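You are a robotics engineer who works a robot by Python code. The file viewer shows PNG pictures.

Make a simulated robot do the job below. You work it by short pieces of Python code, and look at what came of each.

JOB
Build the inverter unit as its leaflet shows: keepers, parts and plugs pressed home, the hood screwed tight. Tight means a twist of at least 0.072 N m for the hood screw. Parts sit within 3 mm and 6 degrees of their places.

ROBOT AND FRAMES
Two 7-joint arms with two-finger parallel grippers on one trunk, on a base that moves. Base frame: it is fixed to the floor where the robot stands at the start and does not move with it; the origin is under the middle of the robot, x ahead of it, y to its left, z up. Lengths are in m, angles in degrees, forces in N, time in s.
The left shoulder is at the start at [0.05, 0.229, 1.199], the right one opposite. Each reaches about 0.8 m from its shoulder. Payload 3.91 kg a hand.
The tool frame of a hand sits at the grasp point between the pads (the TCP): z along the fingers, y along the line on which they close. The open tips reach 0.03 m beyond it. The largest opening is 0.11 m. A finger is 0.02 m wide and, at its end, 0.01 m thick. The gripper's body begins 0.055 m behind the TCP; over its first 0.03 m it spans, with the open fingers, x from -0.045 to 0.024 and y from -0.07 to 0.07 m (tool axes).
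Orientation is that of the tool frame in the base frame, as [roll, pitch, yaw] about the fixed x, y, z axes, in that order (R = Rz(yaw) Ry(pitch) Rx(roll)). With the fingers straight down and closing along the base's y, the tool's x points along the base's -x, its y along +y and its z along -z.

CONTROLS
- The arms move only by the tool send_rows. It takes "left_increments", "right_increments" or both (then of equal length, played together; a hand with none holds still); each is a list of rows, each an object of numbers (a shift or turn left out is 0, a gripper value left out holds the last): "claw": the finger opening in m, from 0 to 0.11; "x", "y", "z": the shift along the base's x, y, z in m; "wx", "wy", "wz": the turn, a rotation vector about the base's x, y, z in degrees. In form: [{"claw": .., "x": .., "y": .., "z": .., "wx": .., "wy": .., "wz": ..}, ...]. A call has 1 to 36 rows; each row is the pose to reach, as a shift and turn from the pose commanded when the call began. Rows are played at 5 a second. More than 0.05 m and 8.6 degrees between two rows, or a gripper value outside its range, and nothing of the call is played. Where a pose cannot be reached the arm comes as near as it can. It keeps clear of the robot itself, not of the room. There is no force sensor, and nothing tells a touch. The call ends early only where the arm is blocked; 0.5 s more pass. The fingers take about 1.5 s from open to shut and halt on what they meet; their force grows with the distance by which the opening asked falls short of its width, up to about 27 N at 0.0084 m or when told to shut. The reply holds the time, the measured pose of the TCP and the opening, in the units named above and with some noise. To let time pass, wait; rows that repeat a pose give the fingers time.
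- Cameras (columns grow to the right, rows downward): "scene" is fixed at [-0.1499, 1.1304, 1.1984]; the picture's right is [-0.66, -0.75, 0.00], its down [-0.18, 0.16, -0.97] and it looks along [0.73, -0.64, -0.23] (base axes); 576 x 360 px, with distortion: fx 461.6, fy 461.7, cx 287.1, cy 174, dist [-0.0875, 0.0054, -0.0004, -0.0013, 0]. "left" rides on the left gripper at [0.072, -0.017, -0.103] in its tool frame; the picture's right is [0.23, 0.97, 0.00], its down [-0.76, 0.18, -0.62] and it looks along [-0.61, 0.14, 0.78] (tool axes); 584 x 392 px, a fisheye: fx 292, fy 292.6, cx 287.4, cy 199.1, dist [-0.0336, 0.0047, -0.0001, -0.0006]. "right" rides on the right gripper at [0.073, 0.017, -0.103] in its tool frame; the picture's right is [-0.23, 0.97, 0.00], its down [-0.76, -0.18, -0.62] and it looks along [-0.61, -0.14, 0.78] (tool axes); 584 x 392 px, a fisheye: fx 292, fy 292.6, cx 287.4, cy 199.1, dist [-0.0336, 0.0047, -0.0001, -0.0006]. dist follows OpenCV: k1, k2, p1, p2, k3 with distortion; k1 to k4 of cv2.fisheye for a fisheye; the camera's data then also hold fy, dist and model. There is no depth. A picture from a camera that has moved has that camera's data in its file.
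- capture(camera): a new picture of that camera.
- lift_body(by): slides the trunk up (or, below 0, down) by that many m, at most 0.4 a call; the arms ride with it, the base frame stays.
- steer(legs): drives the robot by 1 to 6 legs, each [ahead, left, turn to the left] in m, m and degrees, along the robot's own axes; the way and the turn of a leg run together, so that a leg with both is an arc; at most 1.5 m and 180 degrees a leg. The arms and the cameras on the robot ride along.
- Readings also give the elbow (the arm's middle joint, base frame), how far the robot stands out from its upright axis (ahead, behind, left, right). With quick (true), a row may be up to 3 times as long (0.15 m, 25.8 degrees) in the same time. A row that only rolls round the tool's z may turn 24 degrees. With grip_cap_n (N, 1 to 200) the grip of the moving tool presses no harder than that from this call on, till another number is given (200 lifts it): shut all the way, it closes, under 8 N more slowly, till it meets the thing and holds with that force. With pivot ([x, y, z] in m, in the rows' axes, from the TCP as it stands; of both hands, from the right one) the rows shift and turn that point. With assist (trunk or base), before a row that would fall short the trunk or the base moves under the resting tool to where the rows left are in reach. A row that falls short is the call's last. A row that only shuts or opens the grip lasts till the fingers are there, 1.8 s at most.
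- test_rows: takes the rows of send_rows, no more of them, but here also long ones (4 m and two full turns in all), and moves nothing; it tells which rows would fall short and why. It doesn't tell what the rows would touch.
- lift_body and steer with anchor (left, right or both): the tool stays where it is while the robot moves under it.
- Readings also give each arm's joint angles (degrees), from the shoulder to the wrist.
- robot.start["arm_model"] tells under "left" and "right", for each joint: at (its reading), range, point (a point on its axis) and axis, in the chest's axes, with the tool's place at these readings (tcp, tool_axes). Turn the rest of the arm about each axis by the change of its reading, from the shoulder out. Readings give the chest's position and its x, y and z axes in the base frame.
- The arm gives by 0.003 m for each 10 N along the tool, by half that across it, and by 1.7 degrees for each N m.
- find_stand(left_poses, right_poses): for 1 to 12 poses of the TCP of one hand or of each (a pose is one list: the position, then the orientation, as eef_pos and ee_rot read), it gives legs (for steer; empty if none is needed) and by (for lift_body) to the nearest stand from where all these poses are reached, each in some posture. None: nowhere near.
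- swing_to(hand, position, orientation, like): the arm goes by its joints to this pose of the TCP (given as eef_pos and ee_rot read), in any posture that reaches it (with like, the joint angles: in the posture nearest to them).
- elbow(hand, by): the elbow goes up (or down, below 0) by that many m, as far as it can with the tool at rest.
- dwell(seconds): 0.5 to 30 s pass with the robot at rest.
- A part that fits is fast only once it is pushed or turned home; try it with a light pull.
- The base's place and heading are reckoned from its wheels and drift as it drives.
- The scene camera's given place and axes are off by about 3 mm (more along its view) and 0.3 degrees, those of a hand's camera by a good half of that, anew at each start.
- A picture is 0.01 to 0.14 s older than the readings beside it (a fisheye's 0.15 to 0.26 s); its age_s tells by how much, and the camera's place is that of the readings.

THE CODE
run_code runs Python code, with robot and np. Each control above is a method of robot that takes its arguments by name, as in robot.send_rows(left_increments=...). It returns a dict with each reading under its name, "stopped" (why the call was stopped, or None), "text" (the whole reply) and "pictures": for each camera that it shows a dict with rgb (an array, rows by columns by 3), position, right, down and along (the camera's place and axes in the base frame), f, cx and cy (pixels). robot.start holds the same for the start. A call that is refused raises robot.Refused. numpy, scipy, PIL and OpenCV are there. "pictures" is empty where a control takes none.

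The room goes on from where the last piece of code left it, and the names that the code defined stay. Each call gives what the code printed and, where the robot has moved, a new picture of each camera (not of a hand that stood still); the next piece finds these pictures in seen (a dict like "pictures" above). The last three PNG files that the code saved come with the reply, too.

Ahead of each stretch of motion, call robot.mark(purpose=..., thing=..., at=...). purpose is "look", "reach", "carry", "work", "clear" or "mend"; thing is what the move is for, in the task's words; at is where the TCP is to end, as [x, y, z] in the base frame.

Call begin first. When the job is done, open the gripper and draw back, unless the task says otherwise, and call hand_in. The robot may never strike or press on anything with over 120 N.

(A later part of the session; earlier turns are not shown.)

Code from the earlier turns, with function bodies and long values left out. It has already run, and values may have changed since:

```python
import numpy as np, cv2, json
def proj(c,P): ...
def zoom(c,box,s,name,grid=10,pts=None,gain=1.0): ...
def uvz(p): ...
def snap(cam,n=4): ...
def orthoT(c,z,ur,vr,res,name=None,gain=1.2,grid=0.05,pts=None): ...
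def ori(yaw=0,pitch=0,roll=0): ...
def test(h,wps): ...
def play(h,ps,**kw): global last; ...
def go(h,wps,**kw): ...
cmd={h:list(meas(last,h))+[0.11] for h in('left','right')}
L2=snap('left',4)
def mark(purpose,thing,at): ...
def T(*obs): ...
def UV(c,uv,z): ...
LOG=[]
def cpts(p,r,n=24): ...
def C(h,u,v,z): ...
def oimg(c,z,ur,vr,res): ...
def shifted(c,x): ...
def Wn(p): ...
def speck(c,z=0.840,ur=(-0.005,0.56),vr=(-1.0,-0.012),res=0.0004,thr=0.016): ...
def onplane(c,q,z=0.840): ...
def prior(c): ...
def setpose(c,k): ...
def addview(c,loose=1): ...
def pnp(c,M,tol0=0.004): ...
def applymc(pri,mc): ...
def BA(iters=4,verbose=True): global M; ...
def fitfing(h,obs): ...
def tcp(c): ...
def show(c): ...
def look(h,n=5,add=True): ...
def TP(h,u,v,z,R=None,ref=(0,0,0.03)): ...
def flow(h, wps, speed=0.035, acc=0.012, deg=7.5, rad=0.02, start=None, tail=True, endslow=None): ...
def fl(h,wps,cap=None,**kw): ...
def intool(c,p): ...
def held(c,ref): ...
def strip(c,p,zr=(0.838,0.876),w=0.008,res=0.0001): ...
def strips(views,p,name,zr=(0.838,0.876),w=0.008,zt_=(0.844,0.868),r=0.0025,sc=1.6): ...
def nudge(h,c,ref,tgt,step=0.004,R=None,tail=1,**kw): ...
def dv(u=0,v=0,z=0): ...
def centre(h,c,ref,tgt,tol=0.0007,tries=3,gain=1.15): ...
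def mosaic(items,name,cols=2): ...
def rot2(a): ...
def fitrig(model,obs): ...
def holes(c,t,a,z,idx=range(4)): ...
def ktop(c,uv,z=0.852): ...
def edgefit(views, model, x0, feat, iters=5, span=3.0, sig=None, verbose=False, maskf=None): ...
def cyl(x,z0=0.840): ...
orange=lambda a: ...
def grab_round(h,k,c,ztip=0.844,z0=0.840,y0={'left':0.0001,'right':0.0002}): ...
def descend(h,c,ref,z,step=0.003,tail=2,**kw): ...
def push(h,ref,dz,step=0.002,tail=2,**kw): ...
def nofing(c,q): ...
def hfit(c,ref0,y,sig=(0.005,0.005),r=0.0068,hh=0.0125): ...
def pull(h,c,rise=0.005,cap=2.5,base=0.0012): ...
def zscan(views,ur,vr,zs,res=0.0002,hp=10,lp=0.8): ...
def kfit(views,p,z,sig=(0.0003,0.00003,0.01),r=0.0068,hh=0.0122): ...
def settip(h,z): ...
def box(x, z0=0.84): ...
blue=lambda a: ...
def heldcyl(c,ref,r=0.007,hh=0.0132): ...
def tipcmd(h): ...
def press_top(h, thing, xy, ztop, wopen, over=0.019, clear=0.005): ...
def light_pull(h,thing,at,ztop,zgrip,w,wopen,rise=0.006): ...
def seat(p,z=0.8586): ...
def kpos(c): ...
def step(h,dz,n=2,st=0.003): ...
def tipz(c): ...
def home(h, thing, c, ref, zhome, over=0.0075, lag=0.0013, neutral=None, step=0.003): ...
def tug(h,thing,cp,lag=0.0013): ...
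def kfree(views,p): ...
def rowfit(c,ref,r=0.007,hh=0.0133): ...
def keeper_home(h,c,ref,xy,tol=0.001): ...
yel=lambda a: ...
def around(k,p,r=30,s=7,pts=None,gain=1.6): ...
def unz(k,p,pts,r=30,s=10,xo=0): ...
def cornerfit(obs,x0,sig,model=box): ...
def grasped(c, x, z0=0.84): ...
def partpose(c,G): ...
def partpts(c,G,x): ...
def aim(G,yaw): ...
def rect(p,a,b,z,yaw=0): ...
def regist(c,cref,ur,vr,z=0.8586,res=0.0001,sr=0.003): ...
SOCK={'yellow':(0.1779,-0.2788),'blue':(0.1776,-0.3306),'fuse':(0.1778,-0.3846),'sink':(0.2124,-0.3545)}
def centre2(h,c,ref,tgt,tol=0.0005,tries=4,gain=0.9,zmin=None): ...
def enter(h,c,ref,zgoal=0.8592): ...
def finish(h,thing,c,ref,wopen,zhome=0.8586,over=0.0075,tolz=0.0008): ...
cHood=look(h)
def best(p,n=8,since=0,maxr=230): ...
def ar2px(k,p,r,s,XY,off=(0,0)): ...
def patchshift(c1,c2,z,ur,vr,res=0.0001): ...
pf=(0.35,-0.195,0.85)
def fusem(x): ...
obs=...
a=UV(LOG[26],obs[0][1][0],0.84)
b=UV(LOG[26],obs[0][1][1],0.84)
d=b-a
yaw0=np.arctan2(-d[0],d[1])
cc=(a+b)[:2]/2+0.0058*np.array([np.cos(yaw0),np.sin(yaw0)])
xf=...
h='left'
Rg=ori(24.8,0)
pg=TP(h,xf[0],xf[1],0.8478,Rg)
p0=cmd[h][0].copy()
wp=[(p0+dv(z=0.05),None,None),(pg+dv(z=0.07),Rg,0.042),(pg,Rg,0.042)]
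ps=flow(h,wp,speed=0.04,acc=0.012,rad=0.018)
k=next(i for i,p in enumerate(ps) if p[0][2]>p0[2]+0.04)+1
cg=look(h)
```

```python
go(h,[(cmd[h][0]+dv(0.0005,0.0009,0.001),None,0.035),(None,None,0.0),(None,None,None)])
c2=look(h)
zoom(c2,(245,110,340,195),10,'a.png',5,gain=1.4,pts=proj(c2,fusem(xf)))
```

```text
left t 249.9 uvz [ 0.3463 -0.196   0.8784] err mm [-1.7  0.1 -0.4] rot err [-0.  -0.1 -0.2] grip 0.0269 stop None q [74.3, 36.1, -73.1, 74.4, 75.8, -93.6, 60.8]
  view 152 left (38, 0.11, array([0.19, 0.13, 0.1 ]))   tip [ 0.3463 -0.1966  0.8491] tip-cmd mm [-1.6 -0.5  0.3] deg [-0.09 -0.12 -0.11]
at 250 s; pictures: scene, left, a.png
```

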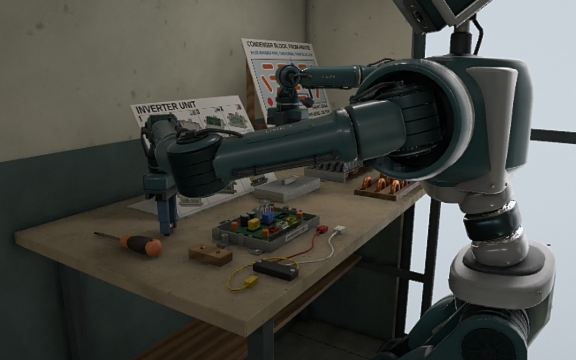

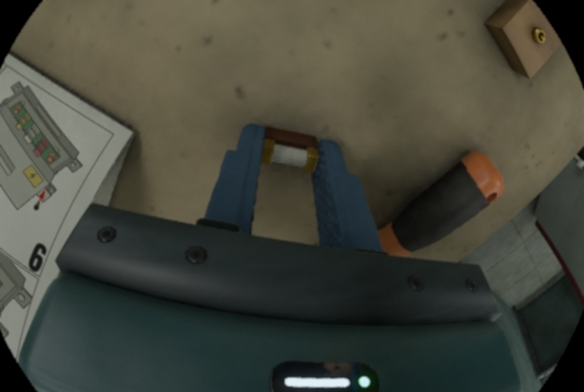

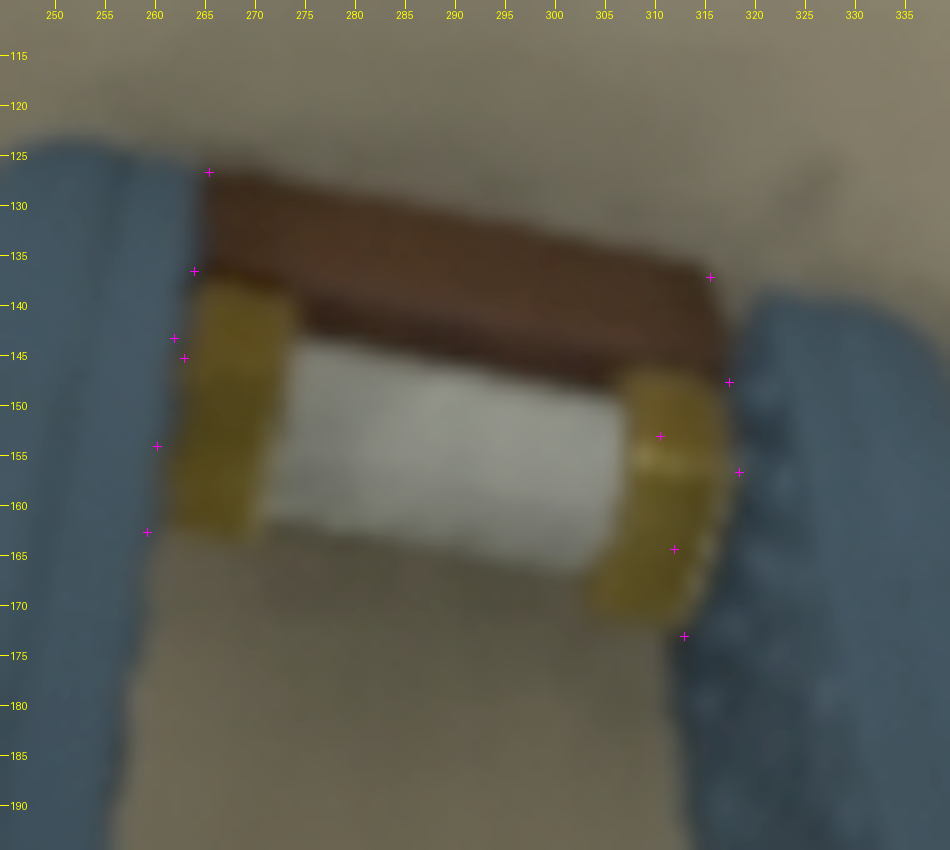

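```python
xg=cornerfit([(c2,[(264.8,126.0),(315.3,136.0),(312.5,172.7),(317.6,147)])],xf,[0.001,0.001,0.02,0.0001,0.0001,0.0001,0.0001,0.0001,0.0001],model=fusem)
G=grasped(c2,xg);ref=G[0];print(ref*1000)
SOCK['fuse']=(0.1772,-0.3850)
Rt=aim(G,0.1);p0=cmd[h][0].copy();pt=TP(h,*SOCK['fuse'],0.870,Rt,ref)+dv(u=0.0004)
wp=[(p0+dv(z=0.07),None,None),(pt+dv(z=0.042),Rt,None),(pt,Rt,None)]
mark('carry','fuse',pt)
ps=flow(h,wp,speed=0.04,acc=0.012,rad=0.018);play(h,ps+[ps[-1]])
c=look(h);print(partpose(c,G))
zoom(c,(235,80,355,200),8,'a.png',10,gain=1.6,pts=np.r_[proj(c,partpts(c,G,xg)),proj(c,rect(SOCK['fuse'],0.006,0.0143,0.8628,0.1))])
orthoT(c,0.8628,(0.163,0.193),(-0.405,-0.365),0.00005,'b.png',grid=0.005,gain=1.8,pts=[uvz(p) for p in rect(SOCK['fuse'],0.006,0.0143,0.8628,0.1)])
```

```text
[ 0.3462 -0.1966  0.4374  0.0051  0.0137  0.0117  0.0049  0.0134  0.0203] 25.1 0.41
[ 0.10796544  0.08427106 39.09094464]
left t 253.2 uvz [ 0.1772 -0.3849  0.9093] err mm [-1.5  0.9  0.2] rot err [ 0.  -0.3  0.2] grip 0.0269 stop None q [76.8, 24.5, -79.5, 109.6, 79.9, -98.5, 83.2]
  view 153 left (60, 0.12, array([0.18, 0.14, 0.09]))   tip [ 0.1775 -0.3852  0.8796] tip-cmd mm [-1.2  0.7  0.5] deg [-0.01 -0.28  0.14]
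(array([ 0.1774, -0.3851,  0.8705]), array([-0.01, -0.28,  0.24]))
at 253 s; pictures: scene, left, a.png, b.png
```

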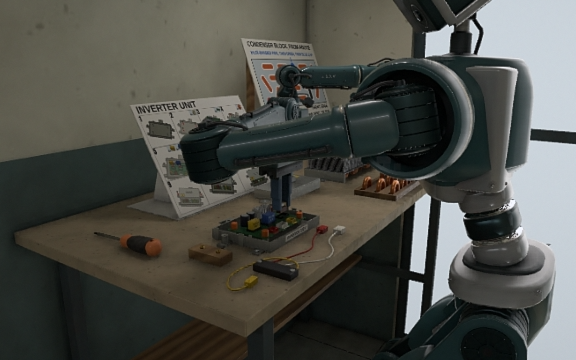

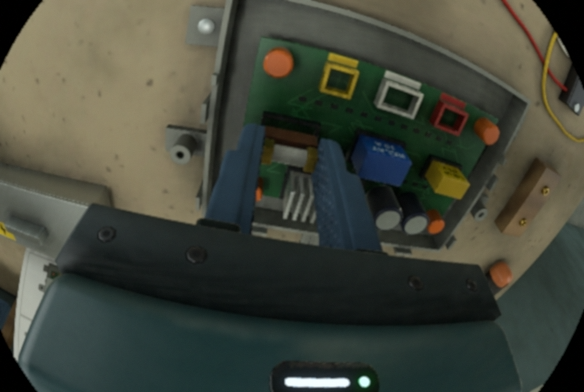

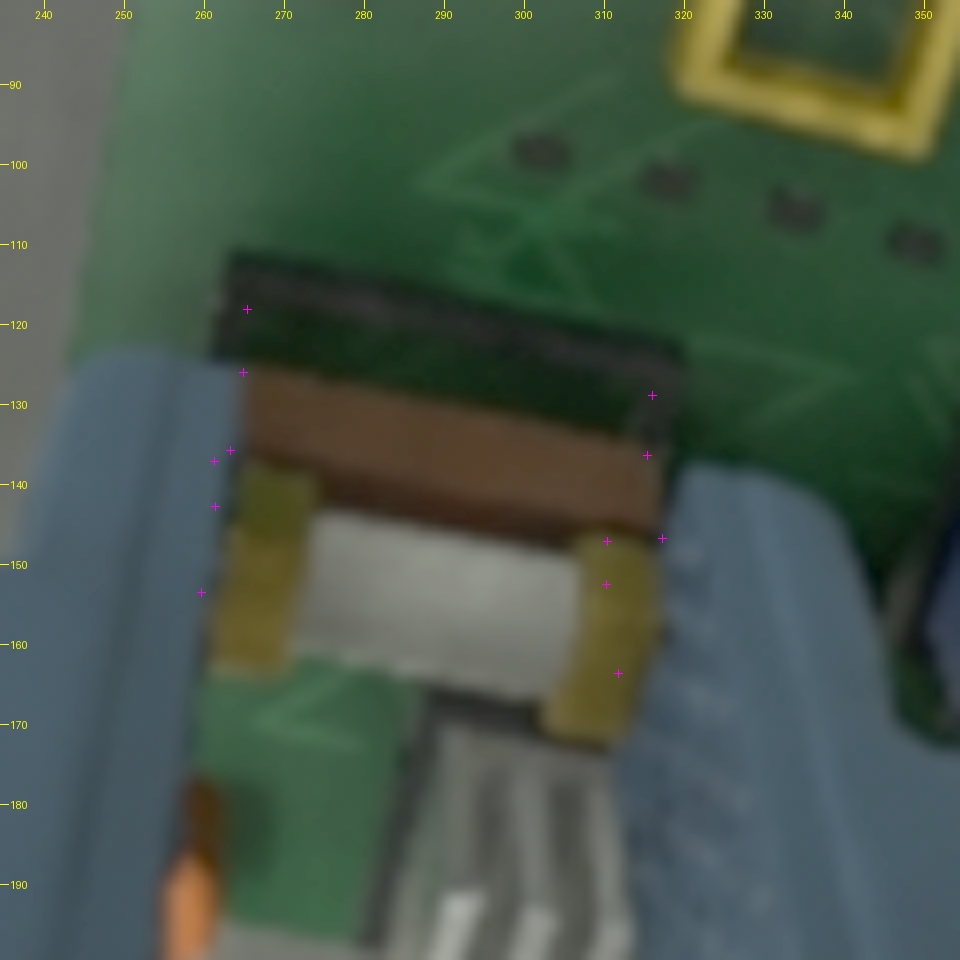

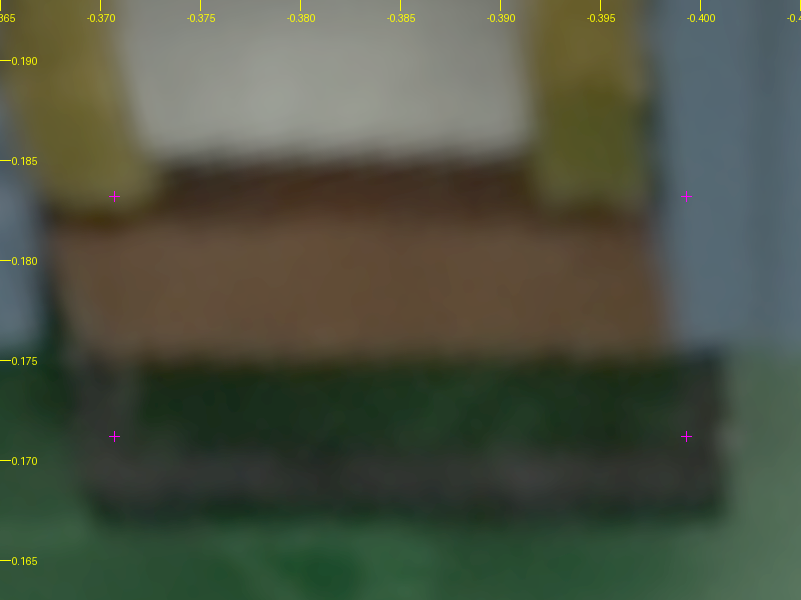

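```python
SOCK['fuse']=(0.1767,-0.3851)
mark('carry','fuse',TP(h,*SOCK['fuse'],0.859,None,ref))
c,e=centre2(h,c,ref,(*SOCK['fuse'],0.865),tol=0.0007,tries=2)
zoom(c,(235,80,355,200),8,'a.png',10,gain=1.6,pts=np.r_[proj(c,partpts(c,G,xg)),proj(c,rect(SOCK['fuse'],0.006,0.0143,0.8628,0.1))])
if e<0.0008:
    c=enter(h,c,ref,0.8595);print(partpose(c,G))
    zoom(c,(235,80,355,200),8,'b.png',10,gain=1.6,pts=proj(c,partpts(c,G,xg)))
```

```text
left t 254.1 uvz [ 0.178  -0.3852  0.9035] err mm [ 0.   0.6 -0.1] rot err [ 0.  -0.3  0.2] grip 0.0269 stop None q [76.2, 24.7, -79.9, 109.6, 79.2, -98.0, 83.0]
  view 154 left (54, 0.1, array([0.18, 0.15, 0.1 ]))   tip [ 0.1774 -0.3849  0.8741] tip-cmd mm [-0.6  1.   0.5] deg [ 0.02 -0.27  0.16]
   miss mm [0.7 0.3 0. ]
left t 254.8 uvz [ 0.176  -0.3858  0.903 ] err mm [-1.3  0.  -0.6] rot err [ 0.  -0.3  0.2] grip 0.0269 stop None q [76.2, 24.6, -79.9, 109.7, 79.2, -98.0, 83.2]
  view 155 left (58, 0.12, array([0.18, 0.14, 0.09]))   tip [ 0.1766 -0.3853  0.8737] tip-cmd mm [-0.8  0.6  0.2] deg [ 0.01 -0.27  0.16]
   miss mm [-0.2 -0.1 -0.3]
left t 255.9 uvz [ 0.1762 -0.3846  0.8975] err mm [-1.1  1.2 -0.9] rot err [-0.  -0.2  0.2] grip 0.0269 stop None q [75.6, 24.6, -80.3, 109.5, 78.5, -97.5, 83.0]
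  view 156 left (48, 0.13, array([0.19, 0.14, 0.1 ]))   tip [ 0.1763 -0.3853  0.8678] tip-cmd mm [-1.1  0.6 -0.6] deg [-0.01 -0.1   0.11]
   entered to [ 0.1762 -0.3853  0.8587]
(array([ 0.1762, -0.3853,  0.8587]), array([-0.01, -0.1 ,  0.21]))
at 256 s; pictures: scene, left, a.png, b.png
```

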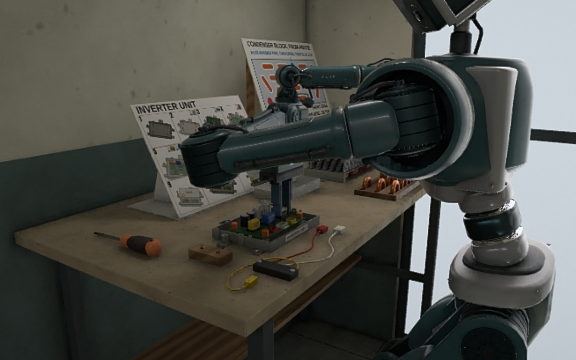

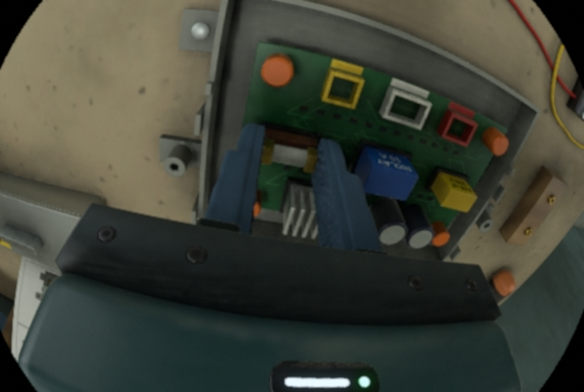

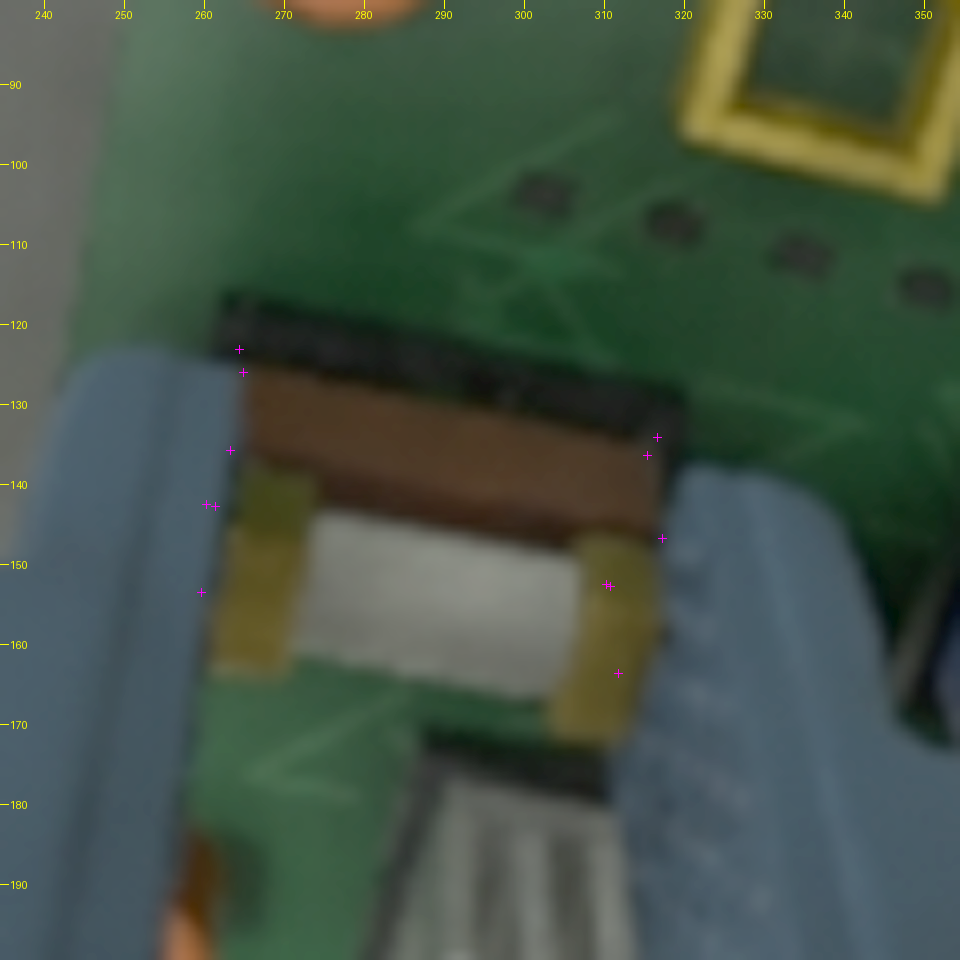

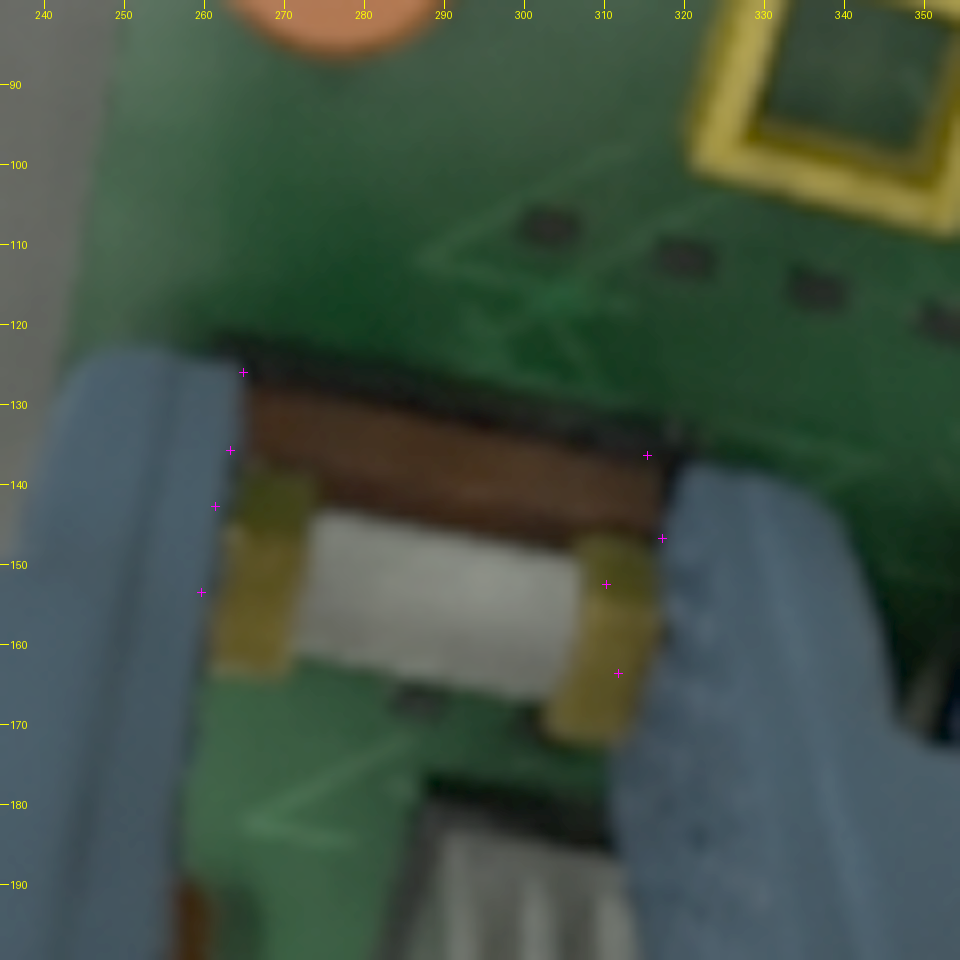

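```python
cp=home(h,'fuse',c,ref,0.8583,over=0.0075);print(partpose(cp,G))
zoom(cp,(235,80,355,200),8,'a.png',10,gain=1.6,pts=proj(cp,partpts(cp,G,xg)))
ct,r=tug(h,'fuse',cp,lag=0.0017);print(partpose(ct,G))
zoom(ct,(235,80,355,200),8,'b.png',10,gain=1.6,pts=proj(ct,partpts(ct,G,xg)))
if r<0.0006:
    mark('clear','fuse',cmd[h][0])
    go(h,[(None,None,0.035)]);cr=look(h);print('   sprang mm',round((tipz(cr)-tipz(ct))*1000,2))
    zoom(cr,(235,80,355,200),8,'c.png',10,gain=1.6,pts=proj(cr,partpts(ct,G,xg)))
```

```text
left t 257.0 uvz [ 0.1762 -0.3847  0.8972] err mm [-1.1  1.1  6.7] rot err [ 0.1 -0.2  0.3] grip 0.0269 stop None q [75.4, 24.5, -80.3, 109.4, 78.3, -97.5, 82.9]
  view 157 left (51, 0.11, array([0.18, 0.14, 0.09]))   tip [ 0.1764 -0.3854  0.8673] tip-cmd mm [-1.   0.5  6.8] deg [ 0.   -0.28  0.13]
   pressed: part bottom [ 0.1764 -0.3853  0.8582]
(array([ 0.1764, -0.3853,  0.8582]), array([ 0.  , -0.28,  0.23]))
left t 258.3 uvz [ 0.1764 -0.3867  0.8983] err mm [-0.9 -0.9 -1. ] rot err [ 0.1 -0.1  0.3] grip 0.0269 stop None q [75.5, 24.3, -80.2, 109.2, 78.5, -97.7, 83.1]
  view 158 left (49, 0.1, array([0.18, 0.14, 0.1 ]))   tip [ 0.177  -0.3861  0.8677] tip-cmd mm [-0.3 -0.3 -1.7] deg [ 0.07 -0.1   0.25]
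   tug: hand rose mm 0.32
(array([ 0.177 , -0.386 ,  0.8586]), array([ 0.07, -0.1 ,  0.35]))
left t 258.9 uvz [ 0.1773 -0.3862  0.8993] err mm [ 0.  -0.4  0. ] rot err [ 0.2 -0.1 -0.1] grip 0.0351 stop None q [75.7, 24.2, -80.1, 109.0, 78.6, -97.7, 82.5]
  view 159 left (54, 0.13, array([0.19, 0.14, 0.09]))   tip [ 0.1777 -0.3873  0.869 ] tip-cmd mm [ 0.4 -1.5 -0.3] deg [-0.03 -0.09 -0.25]
   sprang mm 1.38
at 259 s; pictures: scene, left, a.png, b.png, c.png
```

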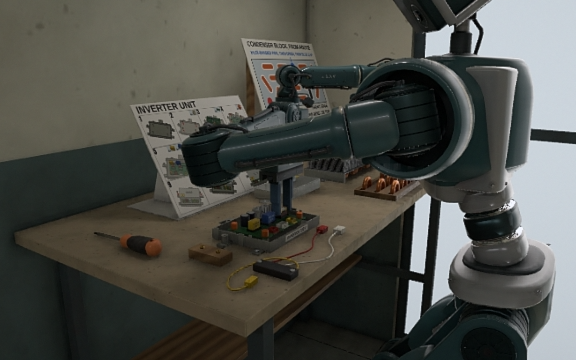

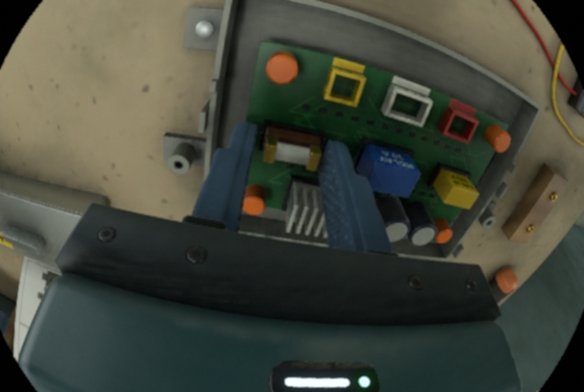

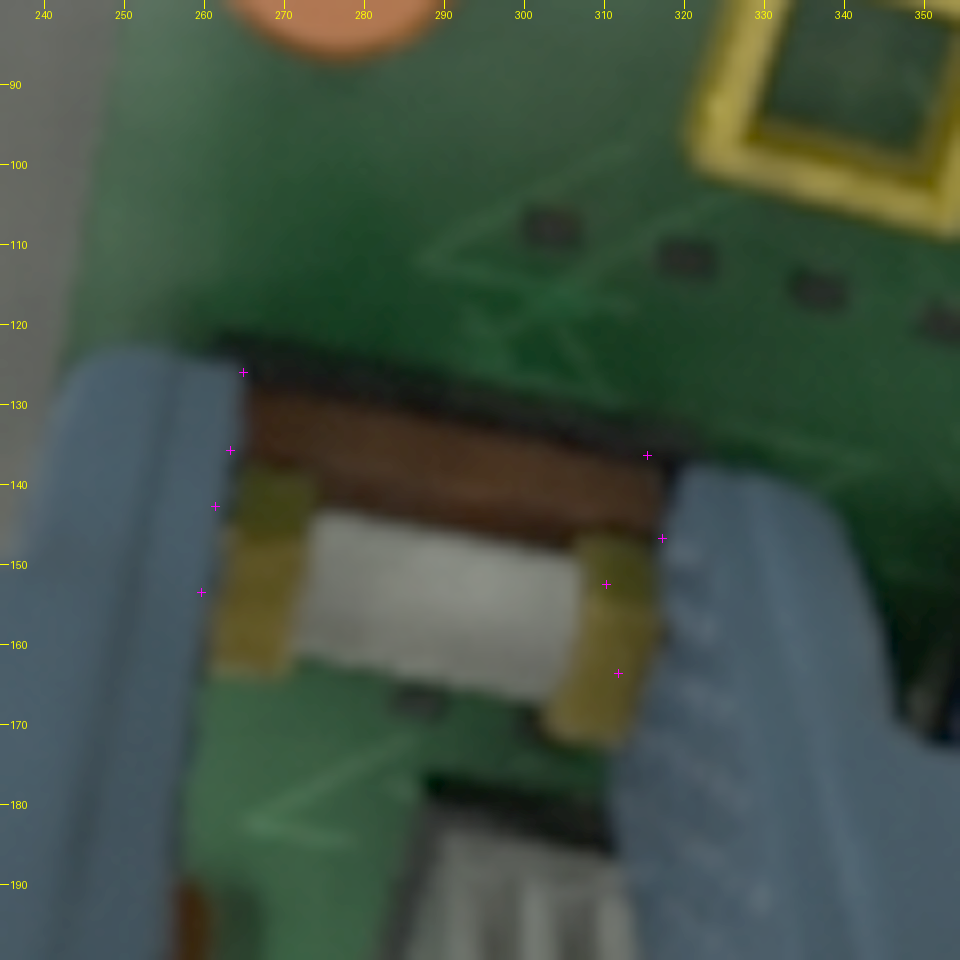

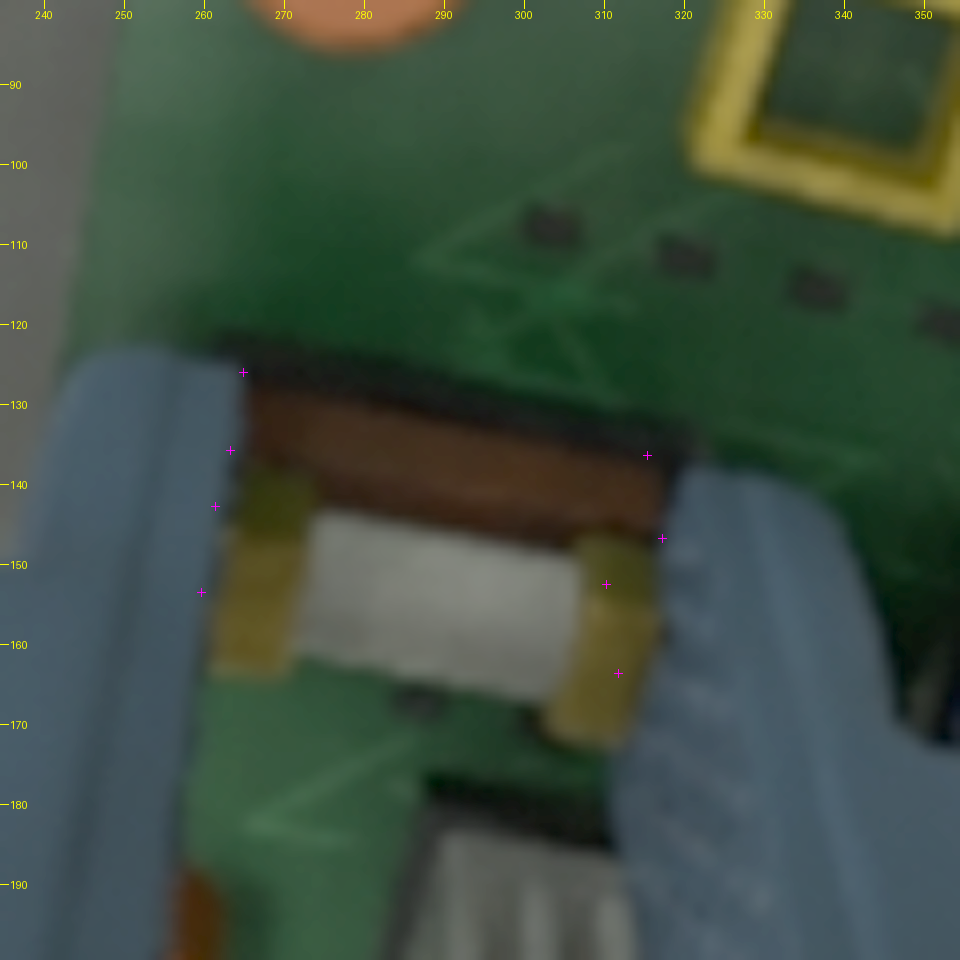

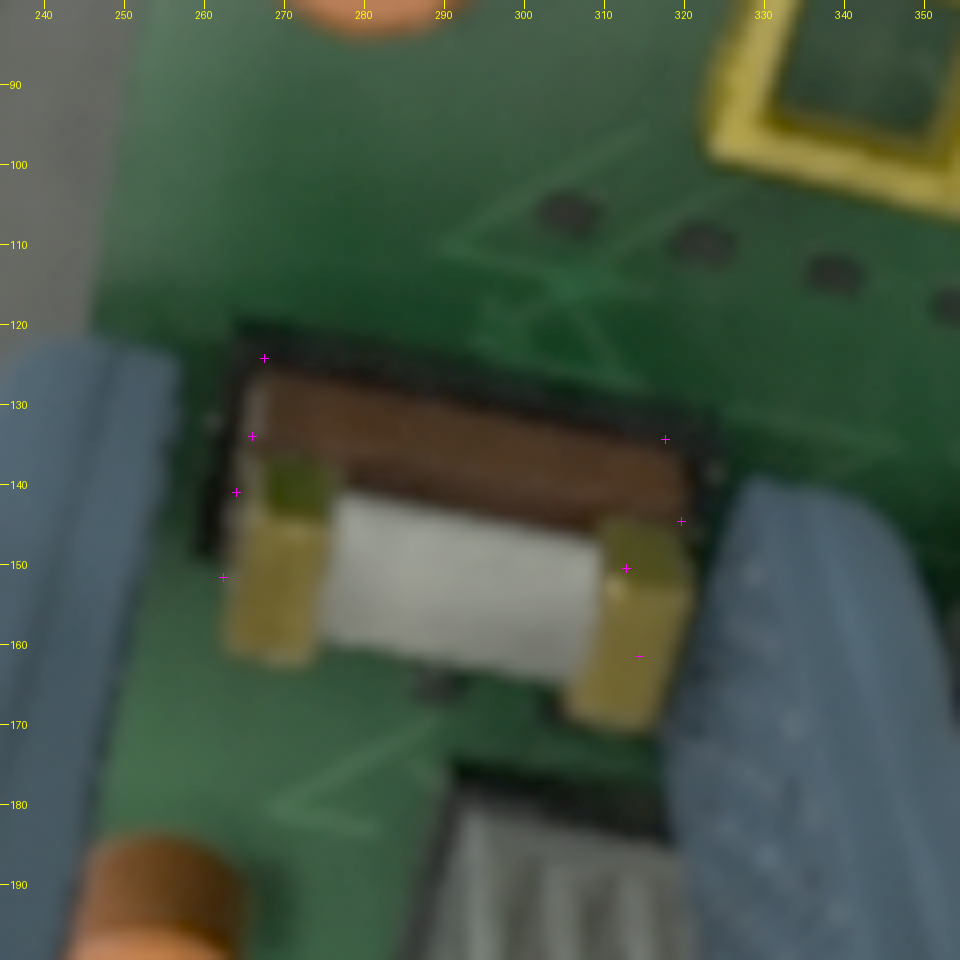

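```python
mosaic([orthoT(LOG[i],0.866,(0.122,0.155),(-0.382,-0.278),0.00015,grid=0.01,gain=1.5) for i in (159,136,150,130,126,153)],'a.png',2)
for nm,p in [('red',(0.072,-0.40,0.846)),('white',(0.04,-0.42,0.846)),('yellow',(0.048,-0.105,0.846))]:
    print(nm,[(b[1],float(b[0]),b[3].tolist()) for b in best(p,14)])
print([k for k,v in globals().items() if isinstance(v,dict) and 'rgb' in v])
```

```text
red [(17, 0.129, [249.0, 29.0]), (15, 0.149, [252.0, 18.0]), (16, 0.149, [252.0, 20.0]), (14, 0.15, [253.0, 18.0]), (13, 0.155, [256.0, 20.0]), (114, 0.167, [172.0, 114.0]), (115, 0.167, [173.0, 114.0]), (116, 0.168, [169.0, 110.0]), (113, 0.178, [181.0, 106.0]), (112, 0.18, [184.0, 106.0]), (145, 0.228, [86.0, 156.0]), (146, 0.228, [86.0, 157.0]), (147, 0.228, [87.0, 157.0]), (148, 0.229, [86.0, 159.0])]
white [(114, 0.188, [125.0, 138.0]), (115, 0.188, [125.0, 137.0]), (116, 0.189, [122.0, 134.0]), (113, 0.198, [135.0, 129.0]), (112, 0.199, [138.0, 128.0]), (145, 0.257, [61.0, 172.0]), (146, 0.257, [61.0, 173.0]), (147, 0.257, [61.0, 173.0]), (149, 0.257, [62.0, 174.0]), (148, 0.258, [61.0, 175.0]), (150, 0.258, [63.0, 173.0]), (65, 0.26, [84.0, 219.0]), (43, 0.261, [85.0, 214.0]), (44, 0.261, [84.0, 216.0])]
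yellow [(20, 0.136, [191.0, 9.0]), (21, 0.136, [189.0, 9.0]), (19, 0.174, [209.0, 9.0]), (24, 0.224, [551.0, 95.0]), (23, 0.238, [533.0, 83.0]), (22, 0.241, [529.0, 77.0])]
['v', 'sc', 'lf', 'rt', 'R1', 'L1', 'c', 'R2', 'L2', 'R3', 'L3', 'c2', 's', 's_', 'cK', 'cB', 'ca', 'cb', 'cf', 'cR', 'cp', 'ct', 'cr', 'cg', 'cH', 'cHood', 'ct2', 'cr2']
at 259 s; pictures: a.png
```

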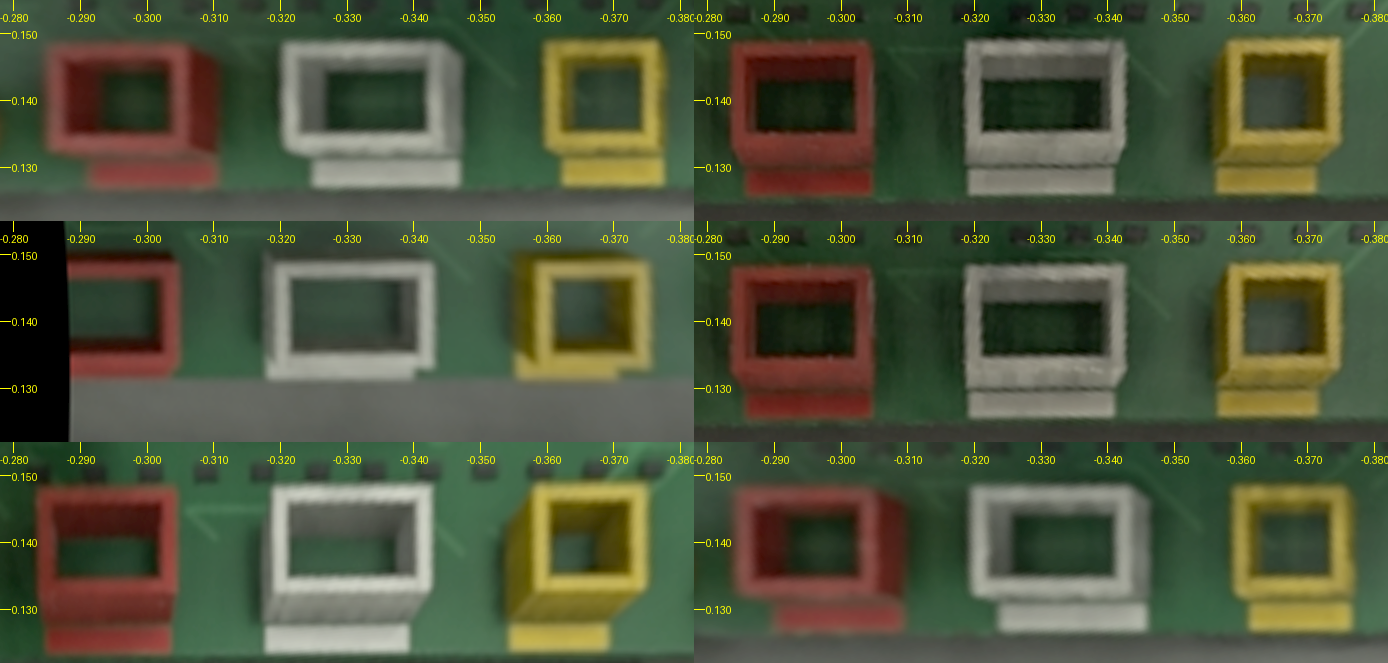

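```python
mosaic([around(LOG[17],(0.072,-0.40,0.846),45,5,gain=1.4),around(LOG[114],(0.06,-0.41,0.846),45,5,gain=1.4),around(LOG[145],(0.056,-0.41,0.846),45,5,gain=1.4),
        around(LOG[138],(0.048,-0.09,0.846),45,5,gain=1.4),around(LOG[20],(0.048,-0.105,0.846),45,5,gain=1.4),around(LOG[24],(0.048,-0.105,0.846),32,7,gain=1.4)],'a.png',3)
mosaic([orthoT(k,0.845,(0.0,0.13),(-0.46,-0.03),0.0004,grid=0.02,gain=1.3) for k in (LOG[145],LOG[114],L2)],'b.png',1)
zoom(cHood,(0,150,180,392),5,'c.png',0,gain=1.2)
```

```text
at 259 s; pictures: a.png, b.png, c.png
```

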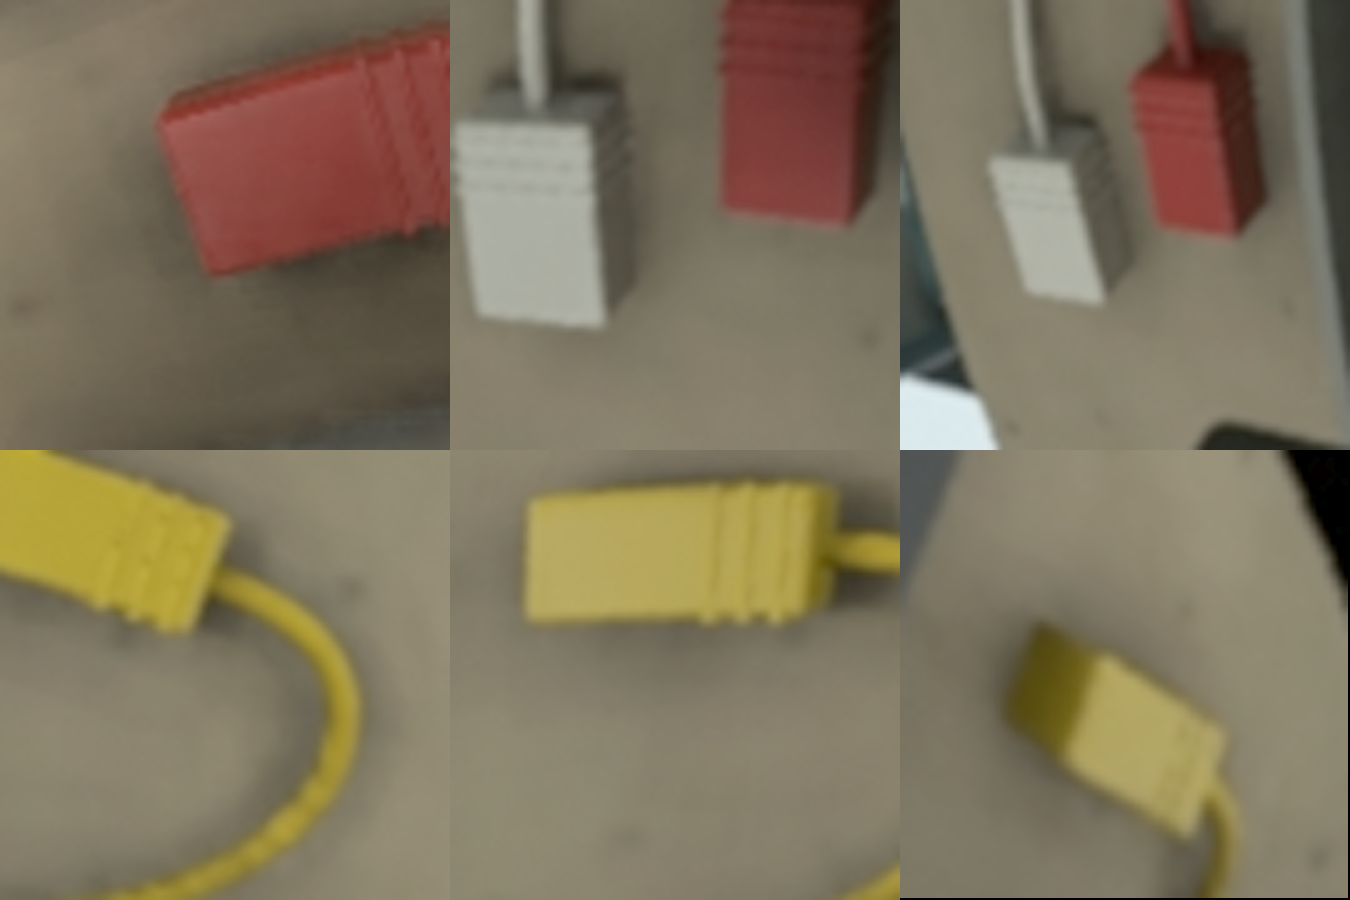

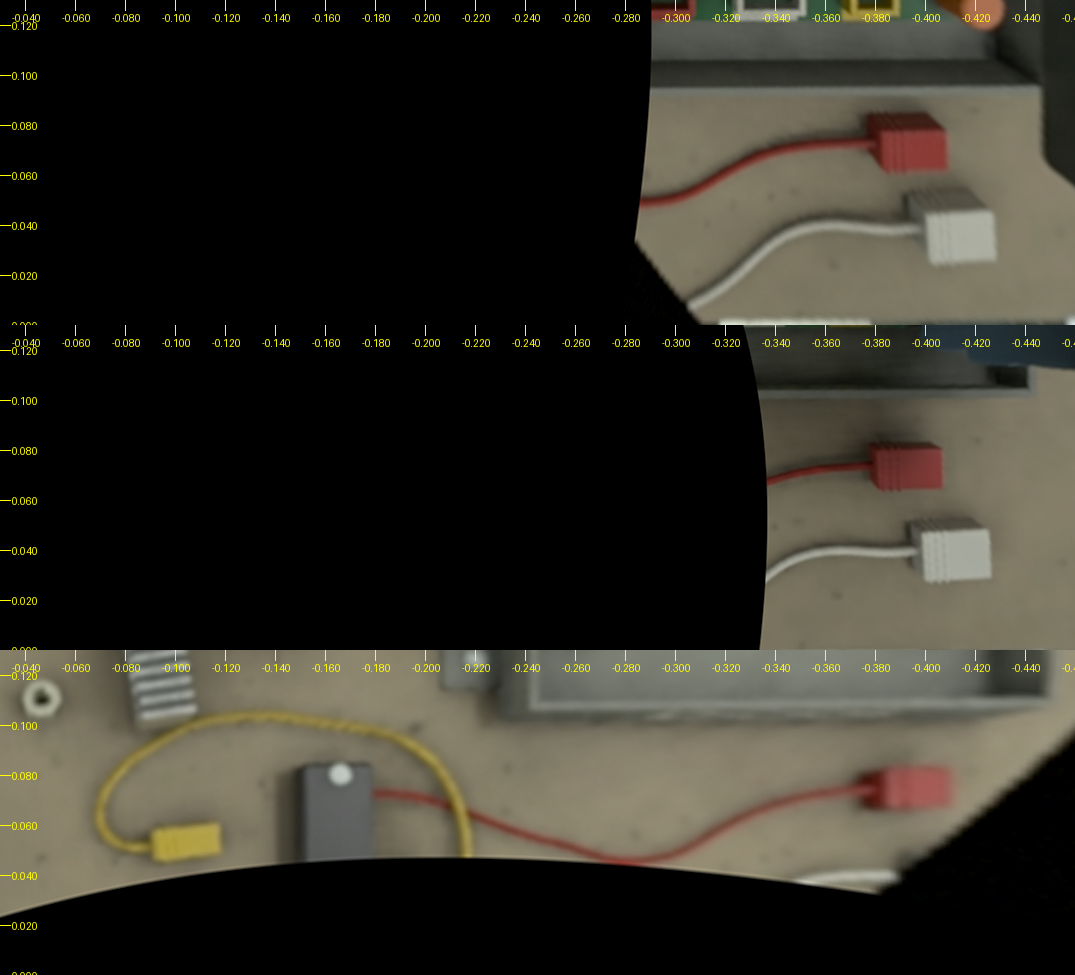

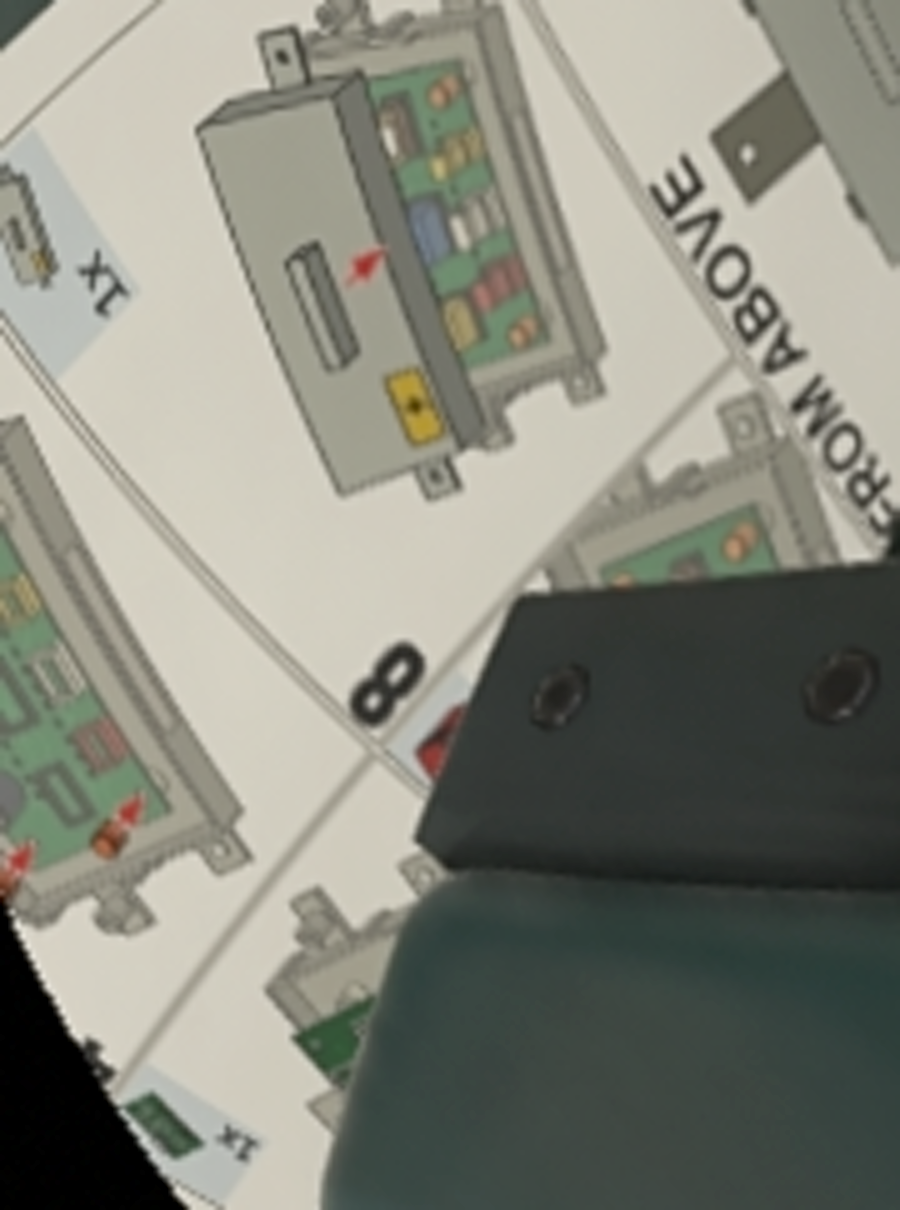

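```python
sg=[0.003,0.003,0.1,0.002,0.002,0.003]
A17=lambda P:ar2px(LOG[17],(0.072,-0.40,0.846),45,5,P)
A114=lambda P:ar2px(LOG[114],(0.06,-0.41,0.846),45,5,P,(450,0))
A145=lambda P:ar2px(LOG[145],(0.056,-0.41,0.846),45,5,P,(900,0))
XP={}
XP['red']=cornerfit([(LOG[17],A17([(160,120),(211,277),(173,97)])),(LOG[114],A114([(722,210),(851,226),(877,190)])),(LOG[145],A145([(1133,72),(1213,70),(1160,229),(1238,238),(1266,197),(1246,50)]))],[0.074,-0.392,0,0.0075,0.012,0.0105],sg)
XP['white']=cornerfit([(LOG[114],A114([(455,121),(588,124),(477,316),(606,328),(620,88),(634,285)])),(LOG[145],A145([(990,157),(1067,160),(1027,293),(1104,304),(1131,257),(1097,123)]))],[0.041,-0.409,0,0.0092,0.012,0.0105],sg)
XP['yellow']=cornerfit([(LOG[138],ar2px(LOG[138],(0.048,-0.09,0.846),45,5,[(231,517),(190,634)],(0,450))),(LOG[20],ar2px(LOG[20],(0.048,-0.105,0.846),45,5,[(530,498),(526,623),(836,488),(831,600)],(450,450))),(LOG[24],ar2px(LOG[24],(0.048,-0.105,0.846),32,7,[(1102,650),(1065,760),(1226,738),(1190,840),(1040,620),(1004,718)],(900,450)))],[0.053,-0.104,0.08,0.0057,0.012,0.0105],sg)
pp=lambda k:np.concatenate([proj(k,box(x)) for x in XP.values()])
mosaic([around(LOG[17],(0.072,-0.40,0.846),45,5,gain=1.4,pts=pp(LOG[17])),around(LOG[114],(0.06,-0.41,0.846),45,5,gain=1.4,pts=pp(LOG[114])),around(LOG[145],(0.056,-0.41,0.846),45,5,gain=1.4,pts=pp(LOG[145])),
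        around(LOG[138],(0.048,-0.09,0.846),45,5,gain=1.4,pts=pp(LOG[138])),around(LOG[20],(0.048,-0.105,0.846),45,5,gain=1.4,pts=pp(LOG[20])),around(LOG[24],(0.048,-0.105,0.846),32,7,gain=1.4,pts=pp(LOG[24]))],'a.png',3)
s=snap('scene',8);zoom(s,(215,205,365,300),8,'b.png',10,gain=1.6)
```

```text
[ 0.0743 -0.3912  0.0275  0.0075  0.0129  0.0101] 1.6 1.61
[ 0.041  -0.4092  0.0677  0.0091  0.013   0.0106] 3.9 1.45
[ 0.053  -0.104   0.1122  0.0058  0.0127  0.0108] 6.4 1.01
at 259 s; pictures: a.png, b.png
```

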